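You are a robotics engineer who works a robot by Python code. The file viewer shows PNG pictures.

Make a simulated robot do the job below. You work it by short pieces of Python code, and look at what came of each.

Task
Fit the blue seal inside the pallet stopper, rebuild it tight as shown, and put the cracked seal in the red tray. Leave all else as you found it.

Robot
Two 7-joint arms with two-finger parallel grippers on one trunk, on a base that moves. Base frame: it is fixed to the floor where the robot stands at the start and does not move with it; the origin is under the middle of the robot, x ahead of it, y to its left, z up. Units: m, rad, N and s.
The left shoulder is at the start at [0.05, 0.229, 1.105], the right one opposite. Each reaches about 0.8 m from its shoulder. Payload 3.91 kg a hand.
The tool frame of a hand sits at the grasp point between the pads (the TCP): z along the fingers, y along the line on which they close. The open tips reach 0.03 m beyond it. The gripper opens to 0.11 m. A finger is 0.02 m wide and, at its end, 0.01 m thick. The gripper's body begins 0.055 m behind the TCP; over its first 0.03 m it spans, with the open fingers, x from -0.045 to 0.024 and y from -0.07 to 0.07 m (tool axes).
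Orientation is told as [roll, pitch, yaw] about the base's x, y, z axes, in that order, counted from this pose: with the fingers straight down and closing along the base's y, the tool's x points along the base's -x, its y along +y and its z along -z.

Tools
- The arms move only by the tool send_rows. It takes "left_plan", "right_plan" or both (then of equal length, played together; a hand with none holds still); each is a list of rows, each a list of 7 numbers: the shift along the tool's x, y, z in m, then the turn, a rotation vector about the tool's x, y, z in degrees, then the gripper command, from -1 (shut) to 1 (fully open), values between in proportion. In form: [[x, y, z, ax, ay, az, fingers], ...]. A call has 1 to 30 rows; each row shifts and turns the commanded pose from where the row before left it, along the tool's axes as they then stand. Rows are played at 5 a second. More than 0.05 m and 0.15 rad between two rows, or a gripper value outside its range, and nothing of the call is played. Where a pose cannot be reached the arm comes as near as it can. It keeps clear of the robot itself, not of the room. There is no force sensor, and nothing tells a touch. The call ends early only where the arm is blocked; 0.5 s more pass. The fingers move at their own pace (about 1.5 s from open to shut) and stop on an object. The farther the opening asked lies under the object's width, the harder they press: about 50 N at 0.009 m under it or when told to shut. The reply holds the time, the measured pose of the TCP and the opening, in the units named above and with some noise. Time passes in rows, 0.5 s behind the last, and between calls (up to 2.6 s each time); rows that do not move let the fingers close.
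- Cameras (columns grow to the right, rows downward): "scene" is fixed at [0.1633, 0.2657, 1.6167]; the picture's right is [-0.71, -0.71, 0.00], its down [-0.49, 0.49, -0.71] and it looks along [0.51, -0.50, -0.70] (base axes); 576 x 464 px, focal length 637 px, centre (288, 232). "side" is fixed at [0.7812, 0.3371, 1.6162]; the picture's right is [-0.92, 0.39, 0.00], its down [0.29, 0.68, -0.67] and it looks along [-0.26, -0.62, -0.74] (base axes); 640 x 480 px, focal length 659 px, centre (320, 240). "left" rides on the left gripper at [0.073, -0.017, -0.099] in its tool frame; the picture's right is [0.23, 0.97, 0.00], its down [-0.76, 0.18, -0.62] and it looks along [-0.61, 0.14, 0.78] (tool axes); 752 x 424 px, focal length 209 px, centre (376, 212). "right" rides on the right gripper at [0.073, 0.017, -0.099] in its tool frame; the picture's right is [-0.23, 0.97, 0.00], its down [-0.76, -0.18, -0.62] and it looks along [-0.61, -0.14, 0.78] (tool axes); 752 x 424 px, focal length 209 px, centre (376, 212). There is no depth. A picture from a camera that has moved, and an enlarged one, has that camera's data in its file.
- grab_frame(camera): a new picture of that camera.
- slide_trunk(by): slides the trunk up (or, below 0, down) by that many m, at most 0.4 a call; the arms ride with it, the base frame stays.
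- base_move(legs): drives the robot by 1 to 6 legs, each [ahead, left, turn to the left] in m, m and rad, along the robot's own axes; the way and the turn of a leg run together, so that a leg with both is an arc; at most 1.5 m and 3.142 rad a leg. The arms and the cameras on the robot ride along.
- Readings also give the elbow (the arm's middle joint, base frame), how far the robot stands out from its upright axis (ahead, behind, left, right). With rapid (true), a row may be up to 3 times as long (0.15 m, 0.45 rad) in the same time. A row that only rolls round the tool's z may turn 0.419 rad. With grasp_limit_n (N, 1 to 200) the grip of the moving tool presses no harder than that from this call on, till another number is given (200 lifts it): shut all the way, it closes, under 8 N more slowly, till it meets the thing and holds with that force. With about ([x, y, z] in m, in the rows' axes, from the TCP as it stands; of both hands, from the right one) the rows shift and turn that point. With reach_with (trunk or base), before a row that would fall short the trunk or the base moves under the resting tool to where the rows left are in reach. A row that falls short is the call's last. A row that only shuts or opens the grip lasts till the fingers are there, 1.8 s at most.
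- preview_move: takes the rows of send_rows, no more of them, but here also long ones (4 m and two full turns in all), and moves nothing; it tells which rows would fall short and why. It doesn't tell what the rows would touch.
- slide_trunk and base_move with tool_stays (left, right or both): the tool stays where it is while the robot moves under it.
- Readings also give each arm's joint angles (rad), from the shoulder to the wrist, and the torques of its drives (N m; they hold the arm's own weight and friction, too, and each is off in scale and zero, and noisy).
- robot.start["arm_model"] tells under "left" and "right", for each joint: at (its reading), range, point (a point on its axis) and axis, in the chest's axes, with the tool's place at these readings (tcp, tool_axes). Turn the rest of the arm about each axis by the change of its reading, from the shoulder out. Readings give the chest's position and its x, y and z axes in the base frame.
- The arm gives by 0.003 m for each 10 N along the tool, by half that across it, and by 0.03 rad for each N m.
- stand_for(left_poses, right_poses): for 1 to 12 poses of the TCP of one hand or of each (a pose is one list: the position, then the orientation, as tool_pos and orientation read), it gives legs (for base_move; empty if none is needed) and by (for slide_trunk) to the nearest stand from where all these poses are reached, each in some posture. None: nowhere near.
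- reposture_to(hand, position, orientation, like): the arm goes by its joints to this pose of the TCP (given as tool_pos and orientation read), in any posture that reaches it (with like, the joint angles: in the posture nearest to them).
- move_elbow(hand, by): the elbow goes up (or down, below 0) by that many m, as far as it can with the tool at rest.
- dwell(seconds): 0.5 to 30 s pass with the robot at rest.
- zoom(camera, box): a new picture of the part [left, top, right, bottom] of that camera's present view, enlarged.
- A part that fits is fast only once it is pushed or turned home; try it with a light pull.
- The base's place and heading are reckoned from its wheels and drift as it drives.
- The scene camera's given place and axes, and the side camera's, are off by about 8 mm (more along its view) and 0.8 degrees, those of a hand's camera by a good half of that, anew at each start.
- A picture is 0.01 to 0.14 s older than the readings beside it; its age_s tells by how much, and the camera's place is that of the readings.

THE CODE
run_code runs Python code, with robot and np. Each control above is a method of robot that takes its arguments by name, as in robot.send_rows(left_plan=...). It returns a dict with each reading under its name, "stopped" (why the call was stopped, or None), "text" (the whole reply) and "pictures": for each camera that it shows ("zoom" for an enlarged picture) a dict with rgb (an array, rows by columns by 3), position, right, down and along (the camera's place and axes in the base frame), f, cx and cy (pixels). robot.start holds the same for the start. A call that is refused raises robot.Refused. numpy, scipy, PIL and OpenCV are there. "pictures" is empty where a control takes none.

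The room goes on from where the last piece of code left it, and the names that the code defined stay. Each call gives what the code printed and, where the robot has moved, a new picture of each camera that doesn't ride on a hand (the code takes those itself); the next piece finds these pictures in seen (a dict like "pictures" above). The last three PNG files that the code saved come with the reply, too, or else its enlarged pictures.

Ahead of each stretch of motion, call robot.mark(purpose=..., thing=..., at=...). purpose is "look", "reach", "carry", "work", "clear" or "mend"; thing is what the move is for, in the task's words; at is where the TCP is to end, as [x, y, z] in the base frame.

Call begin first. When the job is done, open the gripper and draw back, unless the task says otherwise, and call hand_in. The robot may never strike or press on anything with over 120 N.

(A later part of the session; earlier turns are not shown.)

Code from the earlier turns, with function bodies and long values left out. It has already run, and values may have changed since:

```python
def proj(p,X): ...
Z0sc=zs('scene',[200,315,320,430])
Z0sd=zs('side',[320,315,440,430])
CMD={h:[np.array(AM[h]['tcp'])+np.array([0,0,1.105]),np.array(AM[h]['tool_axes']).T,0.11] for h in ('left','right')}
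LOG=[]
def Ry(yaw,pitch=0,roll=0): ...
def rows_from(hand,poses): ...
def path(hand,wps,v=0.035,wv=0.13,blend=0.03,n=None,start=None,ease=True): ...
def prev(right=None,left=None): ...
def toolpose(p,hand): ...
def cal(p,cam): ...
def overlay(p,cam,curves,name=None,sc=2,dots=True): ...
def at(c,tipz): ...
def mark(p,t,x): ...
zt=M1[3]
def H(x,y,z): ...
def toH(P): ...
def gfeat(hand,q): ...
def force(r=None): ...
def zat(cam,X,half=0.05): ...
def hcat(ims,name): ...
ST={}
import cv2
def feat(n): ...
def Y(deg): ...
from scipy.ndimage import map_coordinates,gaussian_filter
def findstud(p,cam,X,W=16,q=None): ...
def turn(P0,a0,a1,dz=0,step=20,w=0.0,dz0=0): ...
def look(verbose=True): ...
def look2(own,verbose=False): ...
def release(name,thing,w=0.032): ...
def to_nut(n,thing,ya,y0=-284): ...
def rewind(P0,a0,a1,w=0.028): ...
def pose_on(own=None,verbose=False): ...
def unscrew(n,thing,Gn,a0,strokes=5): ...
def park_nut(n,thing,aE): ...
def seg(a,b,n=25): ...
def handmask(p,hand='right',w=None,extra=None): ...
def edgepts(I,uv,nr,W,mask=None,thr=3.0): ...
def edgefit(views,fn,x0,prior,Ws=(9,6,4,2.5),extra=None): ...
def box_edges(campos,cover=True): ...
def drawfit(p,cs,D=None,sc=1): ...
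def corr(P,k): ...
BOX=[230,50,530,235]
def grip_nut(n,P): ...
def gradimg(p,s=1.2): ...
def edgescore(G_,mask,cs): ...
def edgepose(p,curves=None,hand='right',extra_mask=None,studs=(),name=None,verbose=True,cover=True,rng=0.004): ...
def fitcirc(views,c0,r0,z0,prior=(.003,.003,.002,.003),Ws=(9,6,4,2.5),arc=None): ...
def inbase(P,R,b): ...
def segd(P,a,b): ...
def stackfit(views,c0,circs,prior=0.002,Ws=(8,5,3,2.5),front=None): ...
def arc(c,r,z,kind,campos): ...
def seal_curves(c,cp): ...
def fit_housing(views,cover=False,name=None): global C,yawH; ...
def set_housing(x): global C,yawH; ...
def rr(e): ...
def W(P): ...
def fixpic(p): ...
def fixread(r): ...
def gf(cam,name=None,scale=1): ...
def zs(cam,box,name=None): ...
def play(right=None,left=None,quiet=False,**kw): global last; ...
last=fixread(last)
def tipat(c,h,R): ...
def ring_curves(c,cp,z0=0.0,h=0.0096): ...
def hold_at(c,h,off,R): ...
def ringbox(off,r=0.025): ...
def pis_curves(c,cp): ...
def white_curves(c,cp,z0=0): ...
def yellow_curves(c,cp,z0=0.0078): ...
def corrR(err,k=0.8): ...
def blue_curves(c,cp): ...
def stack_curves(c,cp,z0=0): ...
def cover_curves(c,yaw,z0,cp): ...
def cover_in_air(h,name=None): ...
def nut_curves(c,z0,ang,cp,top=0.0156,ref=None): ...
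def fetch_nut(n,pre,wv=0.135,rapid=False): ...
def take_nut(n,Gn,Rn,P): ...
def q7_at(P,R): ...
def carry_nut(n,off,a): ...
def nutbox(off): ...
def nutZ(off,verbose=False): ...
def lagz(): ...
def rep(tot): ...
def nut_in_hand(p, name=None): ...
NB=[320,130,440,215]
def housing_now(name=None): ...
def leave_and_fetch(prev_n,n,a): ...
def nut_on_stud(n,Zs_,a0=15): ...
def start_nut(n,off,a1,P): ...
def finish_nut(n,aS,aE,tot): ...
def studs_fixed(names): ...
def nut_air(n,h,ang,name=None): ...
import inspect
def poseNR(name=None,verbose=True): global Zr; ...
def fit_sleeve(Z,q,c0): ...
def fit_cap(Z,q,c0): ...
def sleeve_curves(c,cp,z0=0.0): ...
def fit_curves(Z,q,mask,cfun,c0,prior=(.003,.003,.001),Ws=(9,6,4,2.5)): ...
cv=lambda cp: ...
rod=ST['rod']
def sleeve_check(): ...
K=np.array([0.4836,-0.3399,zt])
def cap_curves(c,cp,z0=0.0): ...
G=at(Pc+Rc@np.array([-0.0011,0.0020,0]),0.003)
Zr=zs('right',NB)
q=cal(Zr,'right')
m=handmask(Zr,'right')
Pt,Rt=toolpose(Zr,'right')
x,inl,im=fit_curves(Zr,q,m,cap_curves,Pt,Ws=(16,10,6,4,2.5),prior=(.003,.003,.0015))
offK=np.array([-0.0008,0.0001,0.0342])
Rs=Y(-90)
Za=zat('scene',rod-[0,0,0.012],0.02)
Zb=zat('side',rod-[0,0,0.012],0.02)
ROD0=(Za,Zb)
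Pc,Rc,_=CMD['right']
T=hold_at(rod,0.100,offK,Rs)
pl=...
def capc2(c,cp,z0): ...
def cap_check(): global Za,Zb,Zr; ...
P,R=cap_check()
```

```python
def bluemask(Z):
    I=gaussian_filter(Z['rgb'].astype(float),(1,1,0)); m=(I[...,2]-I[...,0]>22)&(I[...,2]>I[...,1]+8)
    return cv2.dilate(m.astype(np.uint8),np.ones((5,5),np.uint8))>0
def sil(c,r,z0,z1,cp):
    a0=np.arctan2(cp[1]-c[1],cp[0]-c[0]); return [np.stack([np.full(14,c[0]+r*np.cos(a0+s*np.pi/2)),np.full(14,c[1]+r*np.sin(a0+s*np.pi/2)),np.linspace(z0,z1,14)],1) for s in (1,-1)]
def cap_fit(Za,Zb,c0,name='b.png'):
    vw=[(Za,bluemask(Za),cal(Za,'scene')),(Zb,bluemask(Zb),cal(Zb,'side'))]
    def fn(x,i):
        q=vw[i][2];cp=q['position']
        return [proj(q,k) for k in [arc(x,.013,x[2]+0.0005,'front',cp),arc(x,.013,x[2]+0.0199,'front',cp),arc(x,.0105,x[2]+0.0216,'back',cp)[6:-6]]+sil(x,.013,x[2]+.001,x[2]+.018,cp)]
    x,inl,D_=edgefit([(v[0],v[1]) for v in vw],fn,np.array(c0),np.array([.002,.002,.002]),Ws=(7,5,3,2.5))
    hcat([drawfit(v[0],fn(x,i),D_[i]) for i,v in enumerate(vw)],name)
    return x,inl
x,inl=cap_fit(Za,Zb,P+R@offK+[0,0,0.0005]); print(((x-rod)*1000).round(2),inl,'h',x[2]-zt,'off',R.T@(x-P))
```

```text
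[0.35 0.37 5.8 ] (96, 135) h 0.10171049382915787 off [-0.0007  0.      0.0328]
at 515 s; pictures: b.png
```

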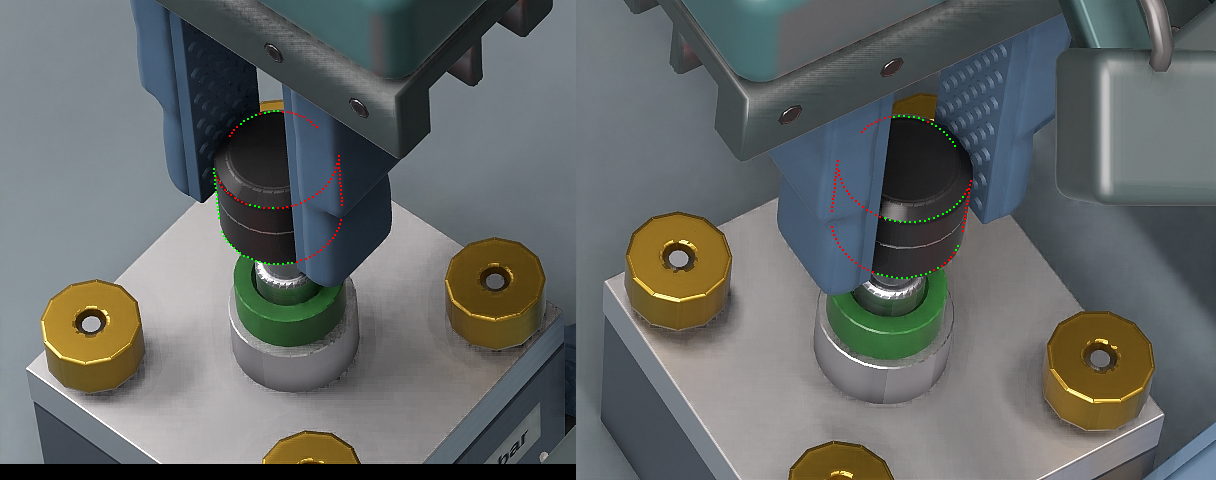

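```python
offK=np.array([-0.00075,0.00005,0.033])
corr(P,[0.7,0.7,0.6])
mark('work','black cap',hold_at(rod,0.0865,offK,Rs))
play([(hold_at(rod,h,offK,Rs),Rs,0.0) for h in (0.0995,0.097,0.0945,0.0925)],quiet=True)
P,R=cap_check(); x,inl=cap_fit(Za,Zb,P+R@offK); print(((x-rod)*1000).round(2),inl,'h',x[2]-zt,'off',R.T@(x-P))
```

```text
true [ 0.5376 -0.0322  0.9863] true-CMD [ 0.1 -0.1  1.9] true-read [ 0.6  0.6 -0.5] rot [-0.001 -0.    -0.006] inl (72, 105) ['NL', 'FL']
cap-rod [ 0.1  -0.14 -1.47] h 94.4 [0.6 0.4 1.3]
[ 0.15  0.18 -1.55] (104, 135) h 0.09435881466754814 off [-0.0004  0.0001  0.0331]
at 516 s; pictures: scene, side, a.png, b.png
```

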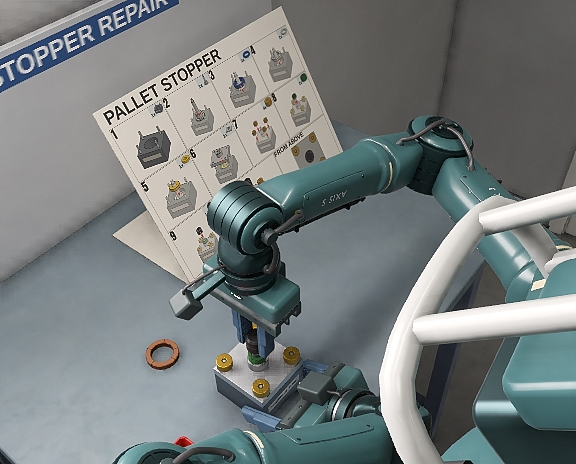

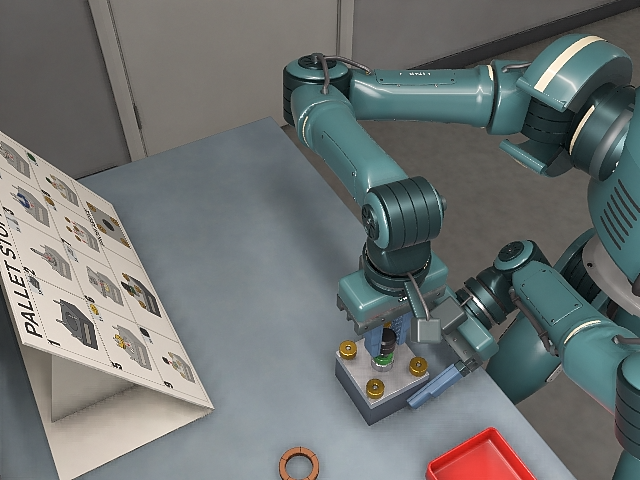

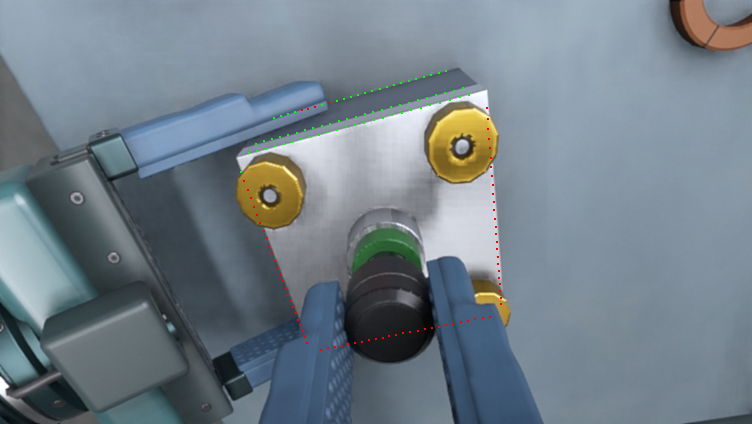

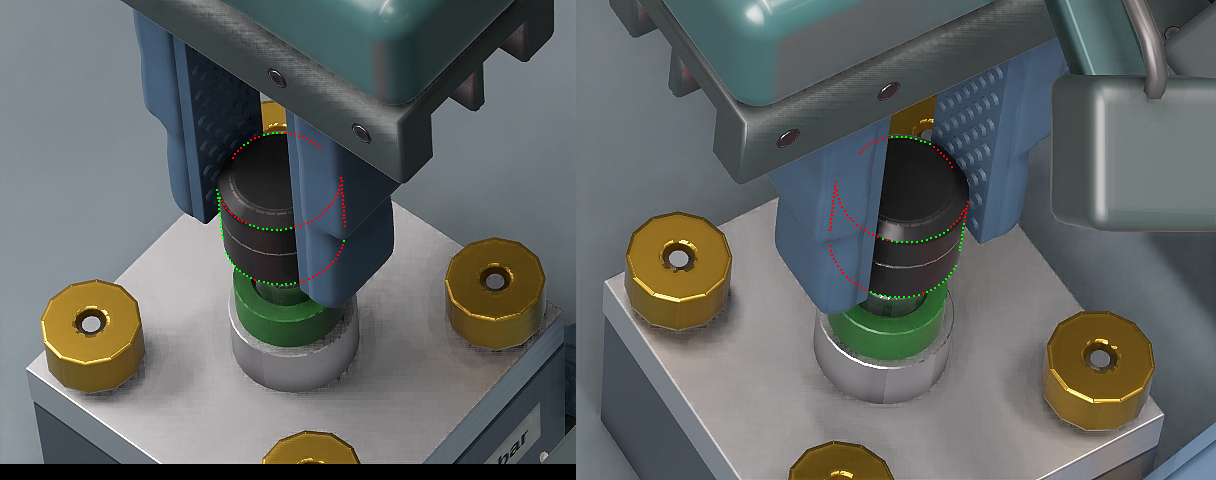

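```python
play([(hold_at(rod,h,offK,Rs),Rs,0.0) for h in (0.0905,0.088,0.0855,0.083,0.0815)],quiet=True)
P,R=cap_check(); x,inl=cap_fit(Za,Zb,P+R@offK); print(((x-rod)*1000).round(2),inl,'h',x[2]-zt,'off',R.T@(x-P))
```

```text
true [ 0.5372 -0.0321  0.9777] true-CMD [-0.3 -0.   4.3] true-read [-0.1 -0.8  0.2] rot [-0.001 -0.006 -0.007] inl (73, 103) ['NL', 'FL']
cap-rod [ -0.12  -0.04 -10.07] h 85.8 [-0.1 -2.4 10.5]
[ -0.15   0.31 -10.36] (107, 137) h 0.08555147214335401 off [-0.0004  0.0001  0.0333]
at 517 s; pictures: scene, side, a.png, b.png
```

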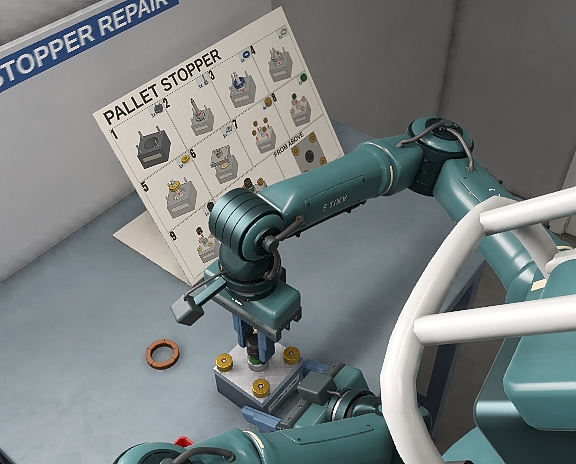

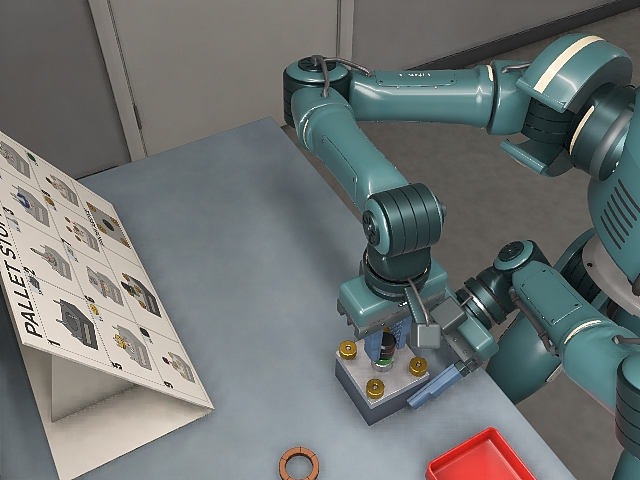

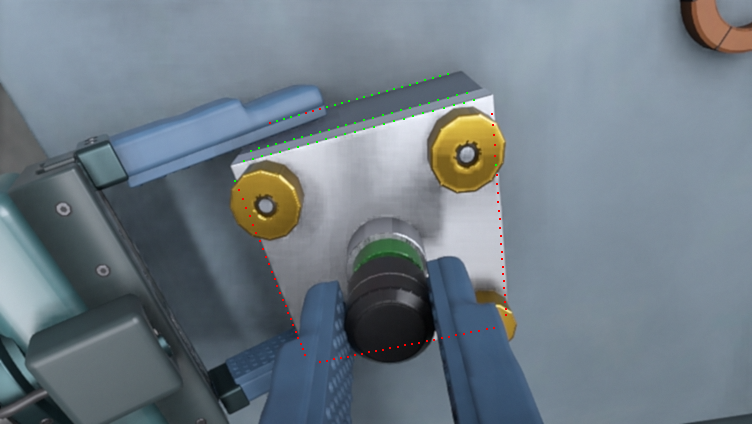

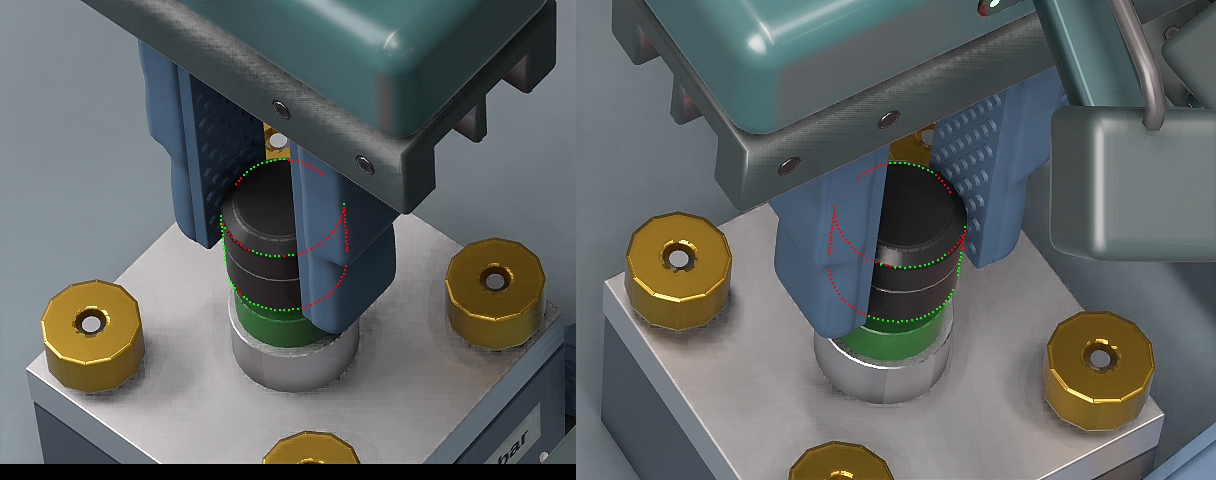

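```python
play([(hold_at(rod,h,offK,Rs),Rs,0.0) for h in (0.079,0.0765,0.075)],quiet=True)
P,R=cap_check(); x,inl=cap_fit(Za,Zb,P+R@offK); print(((x-rod)*1000).round(2),inl,'h',x[2]-zt,'off',R.T@(x-P), last['right_opening'])
```

```text
true [ 0.5373 -0.0321  0.9778] true-CMD [-0.2 -0.1 10.9] true-read [-0.  -0.7  0.4] rot [ 0.001 -0.007 -0.008] inl (73, 102) ['NL', 'FL']
cap-rod [ -0.    -0.02 -10.02] h 85.9 [-1.3 -2.5 22.1]
[ -0.13   0.32 -10.45] (109, 135) h 0.08546278564231147 off [-0.0004 -0.      0.0334] 0.0248
at 518 s; pictures: scene, side, a.png, b.png
```

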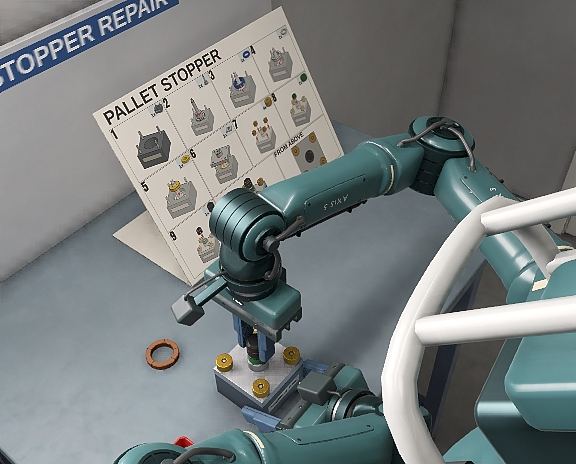

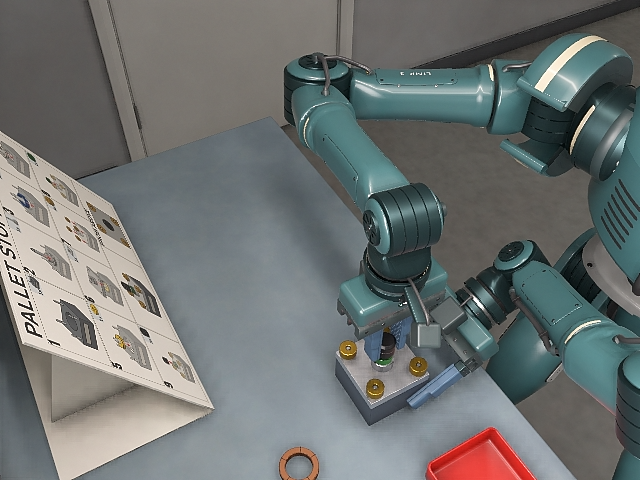

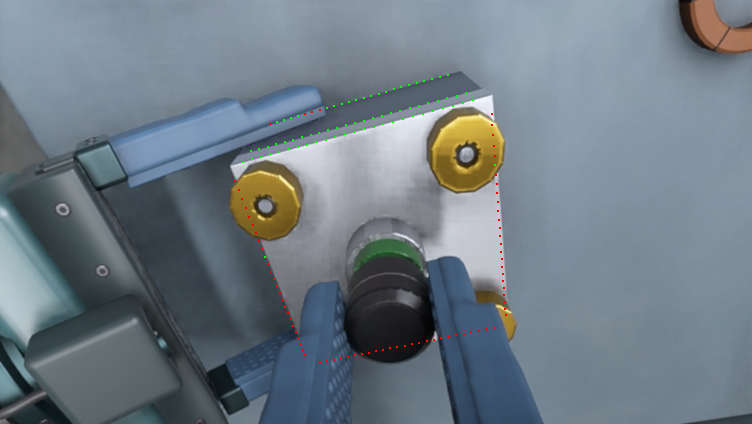

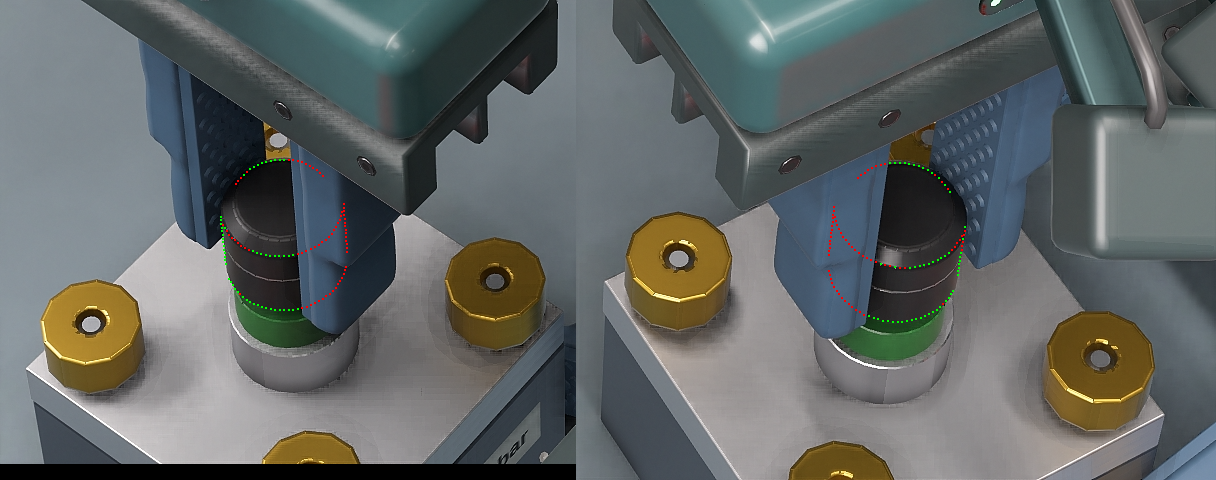

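```python
for t_,c_,r_ in LOG[:22]:
    try: f=force(r_).round(1)
    except Exception as e: f=None
    print(t_,'cmd',c_['right'][0].round(4),c_['right'][2],'read',r_['right_tool_pos'],r_['right_opening'],f)
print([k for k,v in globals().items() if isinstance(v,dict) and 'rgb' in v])
```

```text
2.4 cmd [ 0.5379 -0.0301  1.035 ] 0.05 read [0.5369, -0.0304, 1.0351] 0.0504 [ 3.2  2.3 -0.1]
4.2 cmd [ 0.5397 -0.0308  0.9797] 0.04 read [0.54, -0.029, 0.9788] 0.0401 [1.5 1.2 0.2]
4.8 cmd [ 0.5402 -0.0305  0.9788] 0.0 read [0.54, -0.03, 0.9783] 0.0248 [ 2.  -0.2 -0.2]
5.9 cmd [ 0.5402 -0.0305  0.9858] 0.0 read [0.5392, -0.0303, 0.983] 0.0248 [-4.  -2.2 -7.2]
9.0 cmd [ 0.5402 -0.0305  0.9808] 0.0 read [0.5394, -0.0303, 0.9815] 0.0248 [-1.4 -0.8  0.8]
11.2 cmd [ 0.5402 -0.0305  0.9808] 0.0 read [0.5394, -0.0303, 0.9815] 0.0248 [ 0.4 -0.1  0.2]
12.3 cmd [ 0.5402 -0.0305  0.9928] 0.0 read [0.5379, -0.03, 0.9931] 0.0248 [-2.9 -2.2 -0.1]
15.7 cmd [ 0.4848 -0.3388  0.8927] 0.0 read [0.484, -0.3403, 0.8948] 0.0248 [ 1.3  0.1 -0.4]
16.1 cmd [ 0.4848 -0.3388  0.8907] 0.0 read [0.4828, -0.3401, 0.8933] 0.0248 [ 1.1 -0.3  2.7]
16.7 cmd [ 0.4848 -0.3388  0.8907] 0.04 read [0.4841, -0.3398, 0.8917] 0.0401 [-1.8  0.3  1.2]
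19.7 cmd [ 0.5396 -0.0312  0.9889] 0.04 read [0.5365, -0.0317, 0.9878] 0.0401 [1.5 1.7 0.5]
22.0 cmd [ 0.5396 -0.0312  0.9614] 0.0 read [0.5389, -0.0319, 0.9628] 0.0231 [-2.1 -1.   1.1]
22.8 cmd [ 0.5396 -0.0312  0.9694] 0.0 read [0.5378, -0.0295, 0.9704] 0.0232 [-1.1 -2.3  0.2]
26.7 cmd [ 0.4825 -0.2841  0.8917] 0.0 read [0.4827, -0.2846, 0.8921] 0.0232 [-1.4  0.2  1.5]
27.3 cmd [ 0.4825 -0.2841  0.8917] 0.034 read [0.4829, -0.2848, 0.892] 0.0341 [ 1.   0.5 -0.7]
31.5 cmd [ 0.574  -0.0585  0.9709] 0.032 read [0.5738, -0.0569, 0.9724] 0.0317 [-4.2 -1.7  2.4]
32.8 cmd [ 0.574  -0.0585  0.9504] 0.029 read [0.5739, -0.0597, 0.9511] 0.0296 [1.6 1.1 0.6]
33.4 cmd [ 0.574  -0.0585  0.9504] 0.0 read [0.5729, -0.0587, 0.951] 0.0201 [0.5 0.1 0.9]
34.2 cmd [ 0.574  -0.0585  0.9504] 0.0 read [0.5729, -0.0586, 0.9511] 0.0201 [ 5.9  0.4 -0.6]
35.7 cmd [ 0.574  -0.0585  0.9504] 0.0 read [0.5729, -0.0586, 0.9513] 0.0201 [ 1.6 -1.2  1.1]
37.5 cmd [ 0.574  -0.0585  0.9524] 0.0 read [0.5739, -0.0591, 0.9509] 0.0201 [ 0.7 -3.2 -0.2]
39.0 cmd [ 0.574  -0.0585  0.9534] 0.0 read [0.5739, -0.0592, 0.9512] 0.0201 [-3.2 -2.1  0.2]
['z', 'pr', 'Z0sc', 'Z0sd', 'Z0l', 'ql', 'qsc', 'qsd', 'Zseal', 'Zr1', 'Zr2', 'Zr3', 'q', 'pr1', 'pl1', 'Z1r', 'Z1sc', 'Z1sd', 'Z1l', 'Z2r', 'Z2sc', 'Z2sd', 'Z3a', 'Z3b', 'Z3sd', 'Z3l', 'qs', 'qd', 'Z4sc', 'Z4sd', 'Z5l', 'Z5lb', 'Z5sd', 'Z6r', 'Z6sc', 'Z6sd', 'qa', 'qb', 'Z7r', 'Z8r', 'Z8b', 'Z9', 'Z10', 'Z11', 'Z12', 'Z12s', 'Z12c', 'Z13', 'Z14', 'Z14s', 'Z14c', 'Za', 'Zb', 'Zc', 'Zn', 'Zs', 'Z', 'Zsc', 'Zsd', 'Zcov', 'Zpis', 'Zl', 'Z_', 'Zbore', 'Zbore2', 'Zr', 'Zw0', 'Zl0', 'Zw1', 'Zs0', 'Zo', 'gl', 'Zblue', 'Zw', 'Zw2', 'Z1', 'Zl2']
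at 518 s; pictures: none, as the robot has not moved
```

```python
x0,inl0=cap_fit(Z0sc,Z0sd,np.array([0.5400,-0.0308,zt+0.086]),'c.png'); print('original cap',x0,x0[2]-zt,inl0)
mark('work','black cap',hold_at(rod,0.090,offK,Rs))
play([(hold_at(rod,h,offK,Rs),Rs,0.0) for h in (0.079,0.084,0.0875,0.090)],quiet=True)
P,R=cap_check(); x,inl=cap_fit(Za,Zb,P+R@offK); print(((x-rod)*1000).round(2),inl,'h',x[2]-zt,'off',R.T@(x-P), last['right_opening'])
```

```text
original cap [ 0.5401 -0.0306  0.9448] 0.08591708960645894 (199, 245)
true [ 0.5376 -0.0319  0.9794] true-CMD [ 0.1  0.2 -2.5] true-read [ 0.4 -0.3 -0.2] rot [-0.002  0.003 -0.006] inl (74, 103) ['NL', 'FL']
cap-rod [ 0.02  0.14 -8.44] h 87.5 [-3.9 -3.7 -5.5]
[-0.05  0.53 -8.78] (109, 138) h 0.0871255345855455 off [-0.0004  0.      0.0333] 0.0248
at 519 s; pictures: scene, side, c.png, a.png, b.png
```

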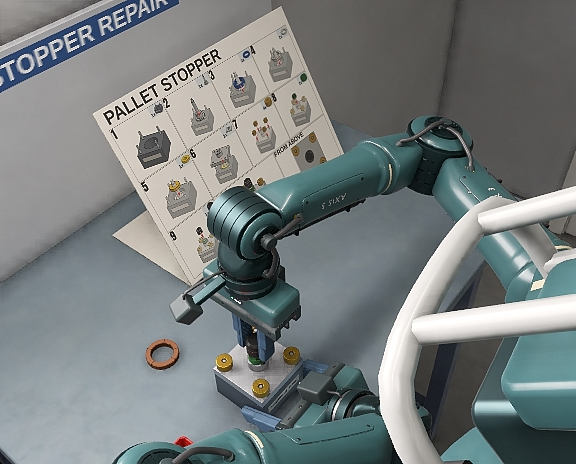

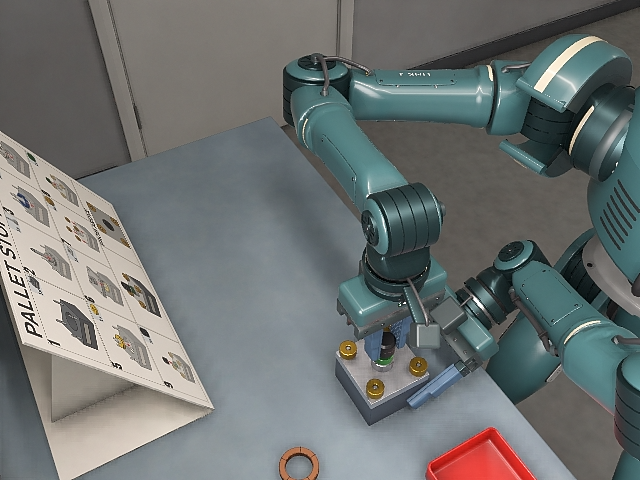

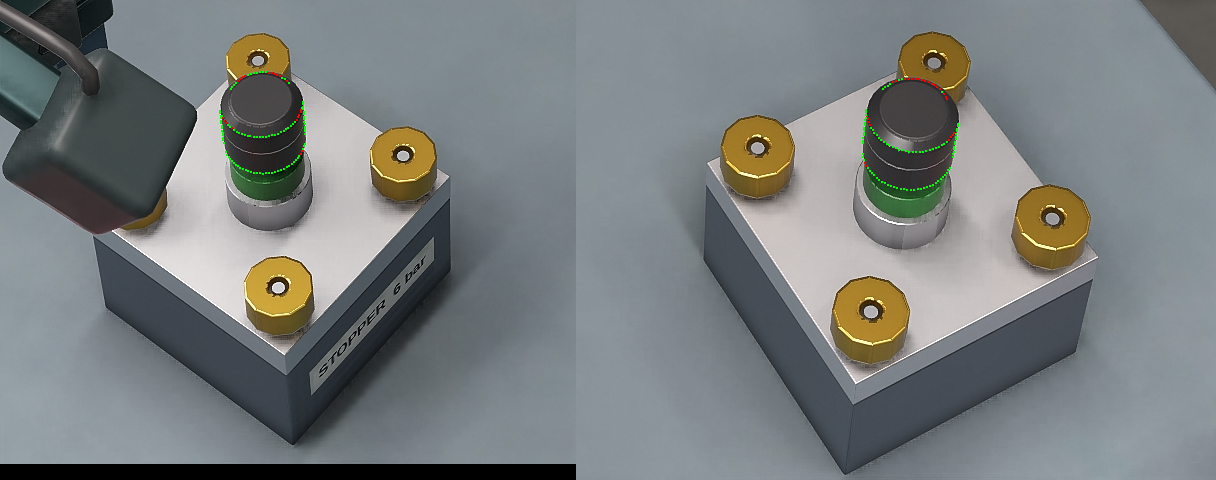

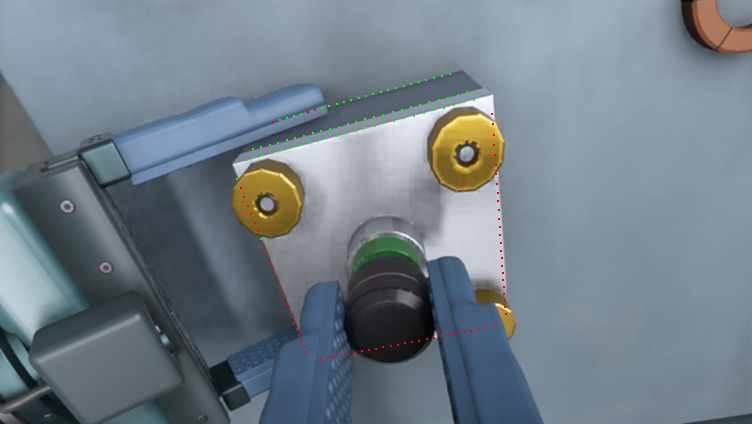

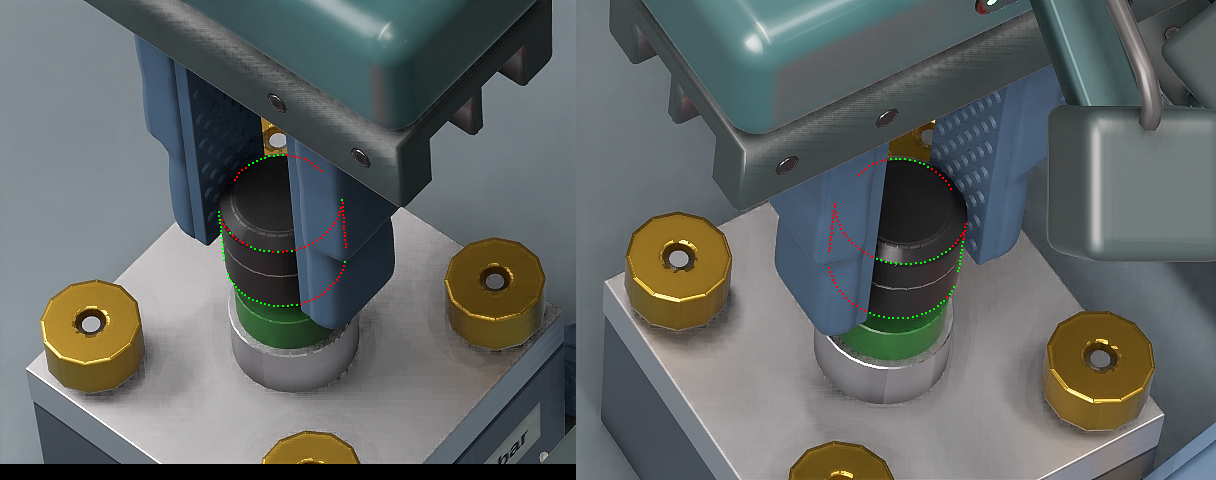

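```python
print(robot.start['left_tool_pos'],robot.start['left_orientation'],robot.start['right_tool_pos'],robot.start['right_orientation'],robot.start['left_joint angles'])
print(last['text'])
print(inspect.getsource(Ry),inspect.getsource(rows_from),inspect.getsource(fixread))
print(toH(CMD['left'][0]))
for t_,c_,r_ in LOG:
    if 'left' in c_:
        k=tuple(c_['left'][0].round(4))+(c_['left'][2],)
        if k!=globals().get('_k'): print(t_,k,r_['left_joint angles']); _k=k
Zo=zat('side',np.array([0.675,0.03,zt]),0.04); Zo2=zat('scene',np.array([0.675,0.03,zt]),0.04)
xo,inl,im=fit_curves(Zo2,cal(Zo2,'scene'),None,ring_curves,[0.675,0.03],prior=(.003,.003,.0002),Ws=(14,9,6,4,2.5)); print(xo,inl)
hcat([im,Zo],'a.png'); gf('left','b.png')
None
```

```text
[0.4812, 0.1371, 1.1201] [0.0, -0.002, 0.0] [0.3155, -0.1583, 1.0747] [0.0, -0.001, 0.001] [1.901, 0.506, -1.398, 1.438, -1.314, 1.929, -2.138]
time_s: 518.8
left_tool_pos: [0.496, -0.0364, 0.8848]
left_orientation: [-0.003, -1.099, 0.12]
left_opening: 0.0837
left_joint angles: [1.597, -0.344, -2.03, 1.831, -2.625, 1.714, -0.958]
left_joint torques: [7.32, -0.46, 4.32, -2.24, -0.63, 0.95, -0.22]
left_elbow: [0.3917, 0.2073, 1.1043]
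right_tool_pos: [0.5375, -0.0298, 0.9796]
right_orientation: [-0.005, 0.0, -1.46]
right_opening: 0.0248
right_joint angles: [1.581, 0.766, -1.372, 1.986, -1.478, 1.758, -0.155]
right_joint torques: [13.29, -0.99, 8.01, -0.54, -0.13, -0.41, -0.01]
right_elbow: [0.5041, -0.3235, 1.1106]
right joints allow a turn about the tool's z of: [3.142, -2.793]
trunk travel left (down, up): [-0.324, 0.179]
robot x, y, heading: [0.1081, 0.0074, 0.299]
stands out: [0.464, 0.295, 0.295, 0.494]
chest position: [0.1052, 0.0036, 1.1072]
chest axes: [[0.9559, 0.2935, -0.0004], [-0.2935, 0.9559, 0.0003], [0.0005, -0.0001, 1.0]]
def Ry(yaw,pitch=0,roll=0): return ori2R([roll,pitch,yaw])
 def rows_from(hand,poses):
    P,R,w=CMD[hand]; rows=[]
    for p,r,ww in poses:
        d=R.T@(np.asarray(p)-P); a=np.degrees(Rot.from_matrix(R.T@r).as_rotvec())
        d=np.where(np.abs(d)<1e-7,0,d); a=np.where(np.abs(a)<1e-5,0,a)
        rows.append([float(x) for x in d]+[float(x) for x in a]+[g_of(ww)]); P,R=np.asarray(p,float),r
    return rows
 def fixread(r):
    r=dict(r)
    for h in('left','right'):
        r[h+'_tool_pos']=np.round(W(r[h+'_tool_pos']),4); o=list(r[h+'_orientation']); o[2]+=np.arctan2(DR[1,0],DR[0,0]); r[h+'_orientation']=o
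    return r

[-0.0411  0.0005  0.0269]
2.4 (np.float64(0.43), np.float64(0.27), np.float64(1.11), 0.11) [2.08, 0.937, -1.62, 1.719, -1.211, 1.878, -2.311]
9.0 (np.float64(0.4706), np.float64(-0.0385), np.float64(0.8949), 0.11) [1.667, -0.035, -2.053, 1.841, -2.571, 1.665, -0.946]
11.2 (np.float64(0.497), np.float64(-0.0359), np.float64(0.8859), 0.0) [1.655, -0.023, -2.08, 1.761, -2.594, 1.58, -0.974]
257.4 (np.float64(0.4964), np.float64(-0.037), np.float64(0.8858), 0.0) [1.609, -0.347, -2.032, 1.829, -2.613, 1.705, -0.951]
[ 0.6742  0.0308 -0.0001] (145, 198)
at 519 s; pictures: a.png, b.png
```

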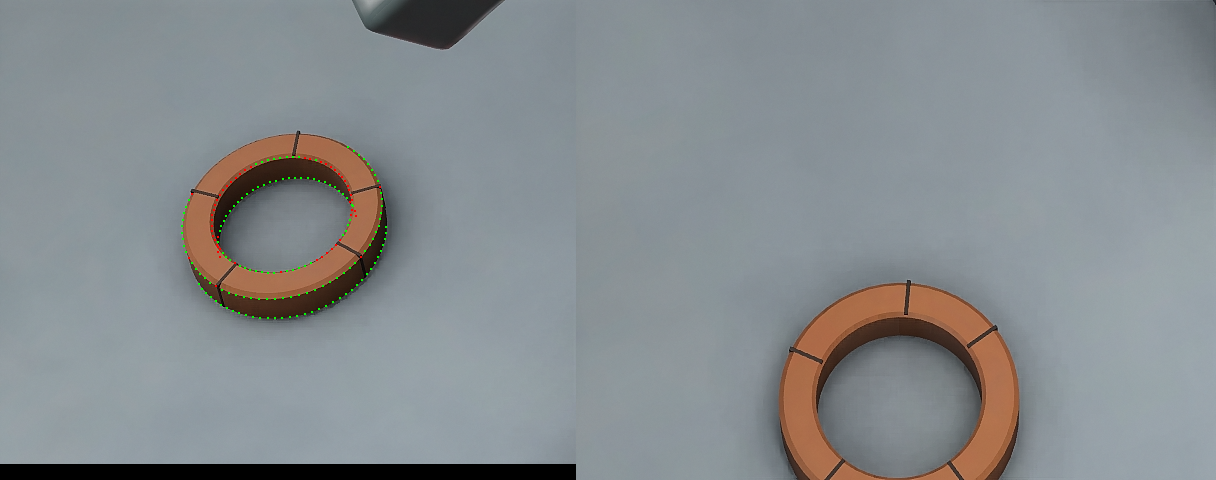

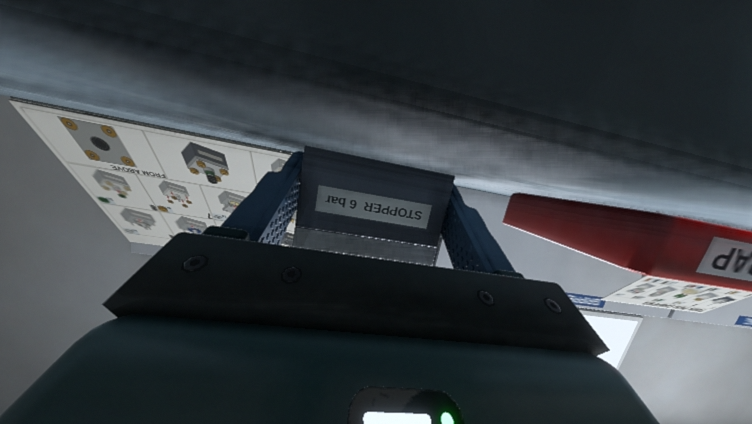

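```python
mark('work','black cap',hold_at(rod,0.0855,offK,Rs))
play([(hold_at(rod,h,offK,Rs),Rs,0.0) for h in (0.087,0.083,0.080,0.080,0.083,0.0852)],quiet=True)
P,R=cap_check(); x,inl=cap_fit(Za,Zb,P+R@offK); print(((x-rod)*1000).round(2),inl,'h',x[2]-zt)
O=np.array([0.6742,0.0308,zt])
Pc,Rc,_=CMD['right']; Pl,Rl,_=CMD['left']
mark('clear','pallet stopper',Pc+[0,0,0.04])
play(right=[(Pc.copy(),Rc,0.038)],left=[(Pl.copy(),Rl,0.102)])
Ro=Y(-55)
plR=path('right',[(Pc+[0,0,0.04],None,0.04),(at(O,0.10)+[-0.04,-0.018,0],Y(-65),0.06),(at(O,0.024),Ro,0.068)],v=[0.016,0.035,0.022],blend=0.018)
Lrest=np.array([0.37,0.35,1.08])
plL=path('left',[(H(-0.07,0,0.036),None,0.104),(H(-0.095,0,0.052),None,0.104),(H(-0.115,0.12,0.15),Ry(0.17,-0.85),0.104),(Lrest,Ry(0.3,-0.3),0.104)],v=[0.018,0.022,0.04,0.045],blend=0.03)
print(len(plR),len(plL))
print(np.array([toH(p[0]) for p in plR]).round(3)); print(np.array([toH(p[0]) for p in plL]).round(3))
n_=max(len(plR),len(plL)); pad=lambda p:list(p)+[p[-1]]*(n_-len(p))
print(prev(pad(plR),pad(plL)))
hcat([zat('side',ST['rod']-[0,0,0.03],0.06),zat('scene',ST['rod']-[0,0,0.03],0.06)],'c.png')
```

```text
true [ 0.5376 -0.0322  0.9779] true-CMD [ 0.1 -0.1  0.8] true-read [ 0.1 -0.2 -1.1] rot [ 0.002 -0.002 -0.007] inl (73, 103) ['NL', 'FL']
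cap-rod [ 0.18 -0.   -9.91] h 86.0 [-1.8 -2.   0.3]
[  0.23   0.51 -10.08] (108, 135) h 0.0858256247224658
t=521.0 right pos [ 0.5368 -0.0307  0.9768] err mm [-0.7  1.4 -0.3] rot err [ 0.002  0.    -0.004] open 0.0375 
   q [ 1.574  0.768 -1.374  1.991 -1.487  1.751 -0.154] tau [10.56  0.47  5.4   0.11 -0.05 -0.01 -0.02] chest z 1.1074
t=521.0 left pos [ 0.4957 -0.038   0.8849] err mm [-0.7 -1.  -0.9] rot err [ 0.002 -0.002  0.004] open 0.1021 
   q [ 1.595 -0.346 -2.03   1.829 -2.625  1.712 -0.96 ] tau [ 7.16 -0.99  3.75 -2.51 -0.48  1.15 -0.12] chest z 1.1074
12 15
[[0.    0.001 0.125]
 [0.    0.001 0.136]
 [0.003 0.002 0.15 ]
 [0.022 0.008 0.152]
 [0.05  0.017 0.144]
 [0.077 0.027 0.137]
 [0.101 0.035 0.126]
 [0.112 0.038 0.11 ]
 [0.122 0.041 0.093]
 [0.131 0.044 0.076]
 [0.139 0.047 0.062]
 [0.143 0.048 0.054]]
[[-0.049  0.     0.029]
 [-0.062  0.     0.034]
 [-0.08   0.     0.042]
 [-0.096  0.008  0.058]
 [-0.101  0.038  0.083]
 [-0.106  0.068  0.107]
 [-0.111  0.098  0.132]
 [-0.115  0.133  0.152]
 [-0.117  0.175  0.164]
 [-0.118  0.218  0.175]
 [-0.119  0.26   0.186]
 [-0.121  0.303  0.197]
 [-0.122  0.346  0.208]
 [-0.123  0.38   0.216]
 [-0.124  0.399  0.221]]
left hand would fall short: row 3, 4, 5, 6, 7, 8, 9, 10, 11, 12, 13, 14, 15 (row 3: the arm would meet the robot's body; short by 0.006 m and 0.0 rad; another posture of the arm reaches the last pose; with reach_with the robot looks for a place from which the rows are in reach)
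at 521 s; pictures: scene, side, a.png, b.png, c.png
```

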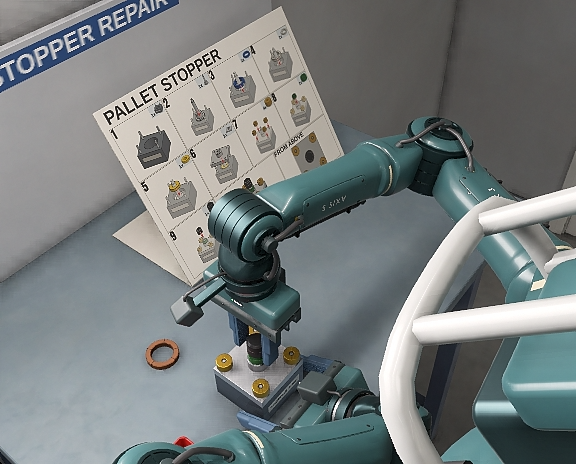

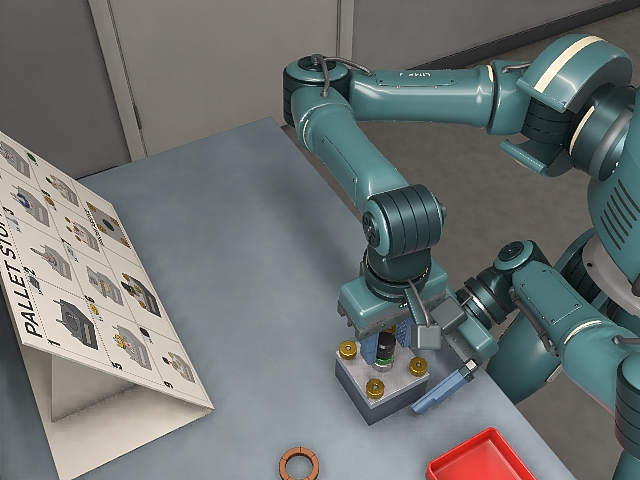

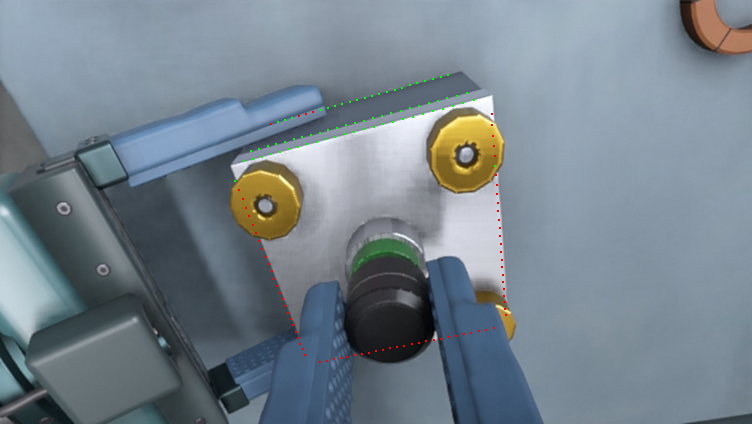

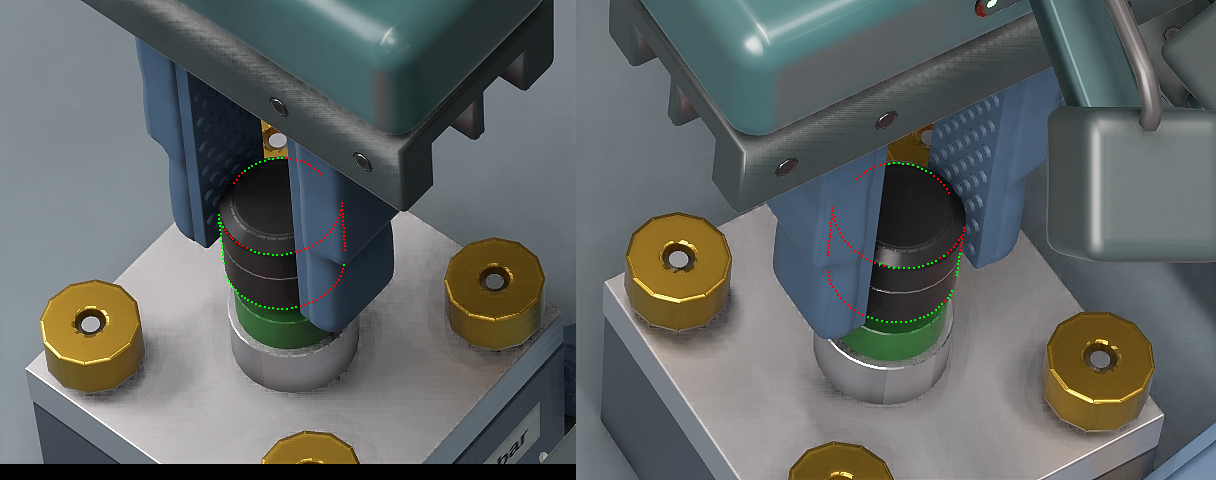

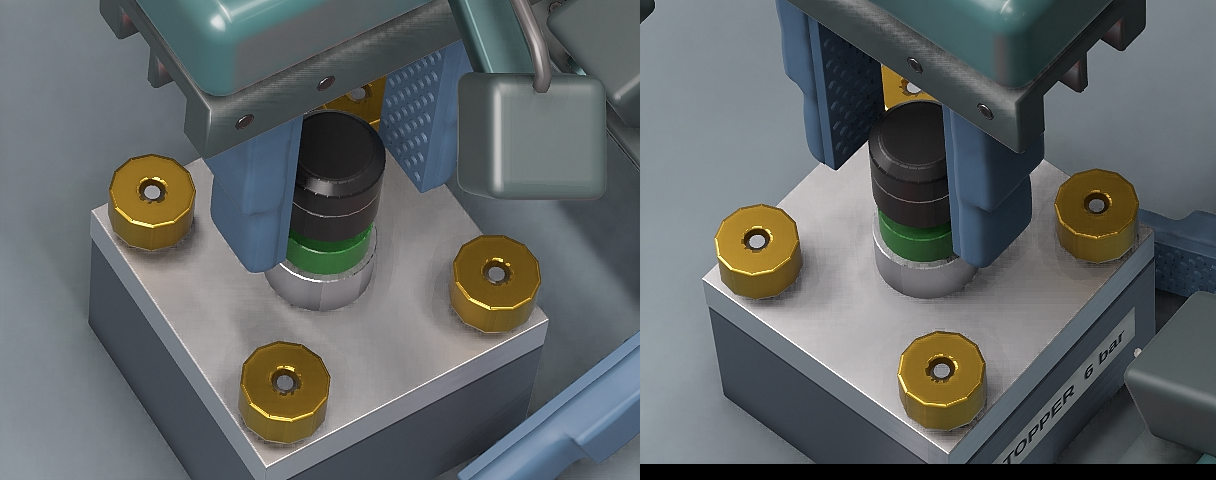

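```python
def Lpath(p1,p2,p3,pit):
    return path('left',[(H(-0.056,0,0.036),None,0.104),(H(*p1),Ry(0.12,pit[0]),0.104),(H(*p2),Ry(0.15,pit[1]),0.104),(H(*p3),Ry(0.22,pit[2]),0.104),(Lrest,Ry(0.3,-0.15),0.104)],v=[0.012,0.022,0.035,0.04,0.045],blend=0.025)
Lrest=np.array([0.39,0.35,1.09])
hold=lambda k:[(CMD['left'][0].copy(),CMD['left'][1],CMD['left'][2])]*k
for cand in [((-0.064,0,0.105),(-0.07,0.05,0.14),(-0.085,0.18,0.19),(-0.98,-0.8,-0.5)),((-0.062,0,0.105),(-0.062,0.05,0.14),(-0.07,0.18,0.19),(-0.9,-0.7,-0.4))]:
    plL=hold(2)+Lpath(*cand); n_=max(len(plR),len(plL)); print(len(plL),prev(pad(plR),pad(plL)))
```

```text
19 every row is in reach
19 every row is in reach
at 521 s; pictures: scene, side
```

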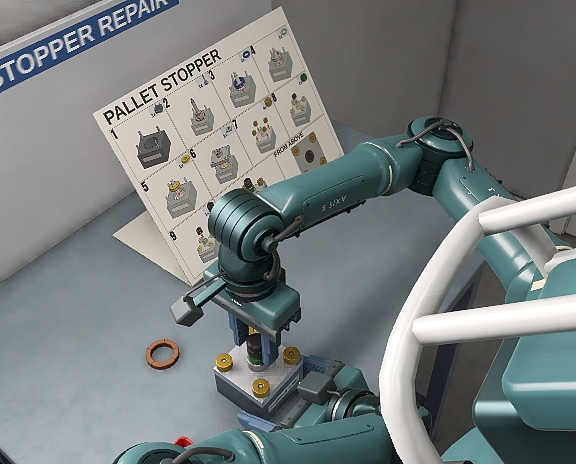

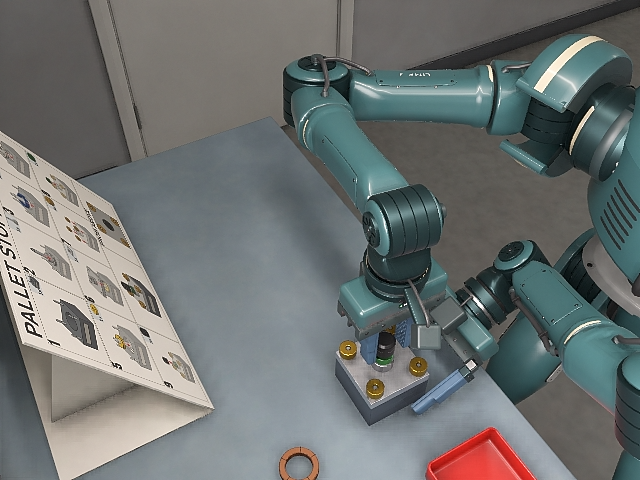

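```python
plR=path('right',[(Pc+[0,0,0.045],None,0.04),(at(O,0.115)+[-0.045,-0.02,0],Y(-65),0.06),(at(O,0.024),Ro,0.068)],v=[0.017,0.035,0.024],blend=0.02)
plL=hold(2)+Lpath((-0.066,0,0.105),(-0.072,0.05,0.14),(-0.085,0.18,0.19),(-0.98,-0.8,-0.5))
def hand_pts(P,R,w,side):
    bx=[[(-.0105,.0105),(s*w/2,s*(w/2+.012)),(.008,.0305)] for s in(1,-1)]+[[(-.0115,.0115),(s*w/2,s*(w/2+.018)),(-.055,.009)] for s in(1,-1)]+[[(-.045,.024),(-.07,.07),(-.12,-.055)],[(.05,.1),(side*.017-.025,side*.017+.025),(-.135,-.09)]]
    return np.vstack([np.stack(np.meshgrid(*[np.linspace(a,b,7) for a,b in B]),-1).reshape(-1,3) for B in bx])@R.T+P
def clear(X):
    h=np.array([toH(x) for x in X]); d=lambda lo,hi: np.linalg.norm(np.maximum(np.maximum(np.array(lo)-h,h-np.array(hi)),0),axis=1).min()
    return d([-.043,-.043,0],[.043,.043,.072]),d([-.013,-.013,0],[.013,.013,.108]),d([-.085,.123,0],[.019,.255,.026])
from scipy.spatial import cKDTree
n_=max(len(plR),len(plL))
for r_,l_ in zip(pad(plR),pad(plL)):
    A=hand_pts(*r_,1);B=hand_pts(*l_,-1); print(np.round(clear(A),3),np.round(clear(B),3),round(cKDTree(A).query(B)[0].min(),3))
print(prev(pad(plR),pad(plL)))
```

```text
[0.023 0.006 0.131] [0.007 0.037 0.053] 0.039
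[0.036 0.006 0.138] [0.007 0.037 0.053] 0.042
[0.052 0.016 0.148] [0.008 0.038 0.053] 0.053
[0.057 0.021 0.147] [0.009 0.04  0.053] 0.074
[0.052 0.016 0.141] [0.009 0.041 0.054] 0.091
[0.047 0.025 0.136] [0.009 0.042 0.062] 0.088
[0.038 0.043 0.132] [0.007 0.042 0.071] 0.096
[0.029 0.049 0.124] [0.017 0.033 0.076] 0.108
[0.033 0.059 0.119] [0.035 0.029 0.081] 0.1
[0.038 0.054 0.118] [0.05  0.04  0.094] 0.102
[0.046 0.057 0.12 ] [0.064 0.061 0.106] 0.115
[0.047 0.061 0.123] [0.086 0.093 0.119] 0.134
[0.047 0.061 0.123] [0.116 0.128 0.131] 0.134
[0.047 0.061 0.123] [0.152 0.168 0.14 ] 0.142
[0.047 0.061 0.123] [0.19  0.208 0.148] 0.161
[0.047 0.061 0.123] [0.23  0.249 0.155] 0.188
[0.047 0.061 0.123] [0.27  0.291 0.166] 0.218
[0.047 0.061 0.123] [0.303 0.324 0.18 ] 0.245
[0.047 0.061 0.123] [0.321 0.343 0.191] 0.261
every row is in reach
at 521 s; pictures: scene, side
```

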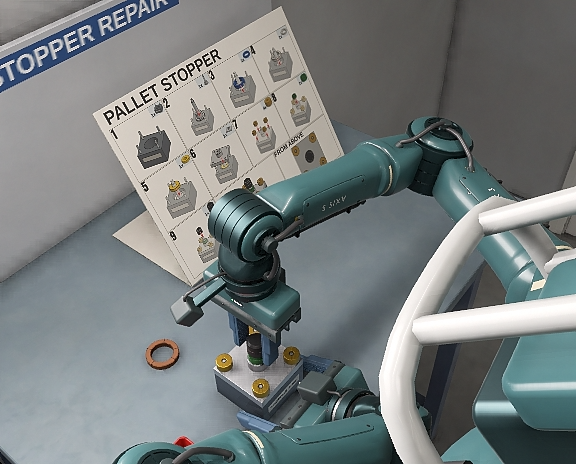

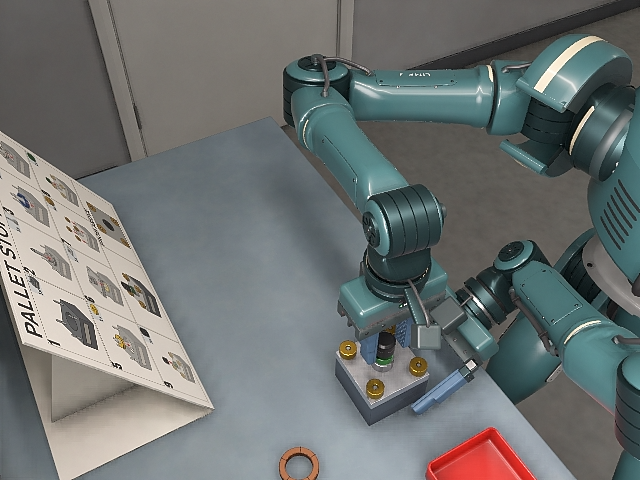

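```python
plL=[(p,r,0.11) for p,r,w in plL]
mark('reach','cracked seal',at(O,0.003))
play(right=plR,left=plL)
Zr=zs('right',BOX); q=cal(Zr,'right'); m=handmask(Zr,'right'); Pt,Rt=toolpose(Zr,'right')
x,inl,im=fit_curves(Zr,q,m,ring_curves,O,Ws=(14,9,6,4,2.5)); print(x,inl); im.save('a.png')
print('seal in tool',Rt.T@(np.array([x[0],x[1],zt+x[2]])-Pt), Pt)
hx=housing_now('b.png')
```

```text
t=525.4 right pos [0.6755 0.0314 0.9129] err mm [1.3 0.6 0. ] rot err [ 0.002  0.004 -0.007] open 0.0677 
   q [ 1.51   0.452 -1.475  1.286 -1.639  1.623 -1.162] tau [14.73 -0.63  5.79  1.05 -0.04  0.    0.02] chest z 1.1051
t=525.4 left pos [0.391  0.3472 1.0899] err mm [ 1.  -2.8 -0.1] rot err [-0.006 -0.002  0.001] open 0.1099 
   q [ 1.881  1.056 -1.314  2.086 -1.295  1.869 -2.051] tau [ 6.32 -3.11  3.46 -3.56 -0.13  0.44 -0.09] chest z 1.1051
[ 0.6743  0.0285 -0.0007] (188, 200)
seal in tool [-0.0011 -0.0004  0.0553] [0.6741 0.0296 0.9134]
housing [ 0.5373 -0.0329  0.1127 -0.0003 -0.001   0.006 ] (199, 230)
at 525 s; pictures: scene, side, a.png, b.png
```

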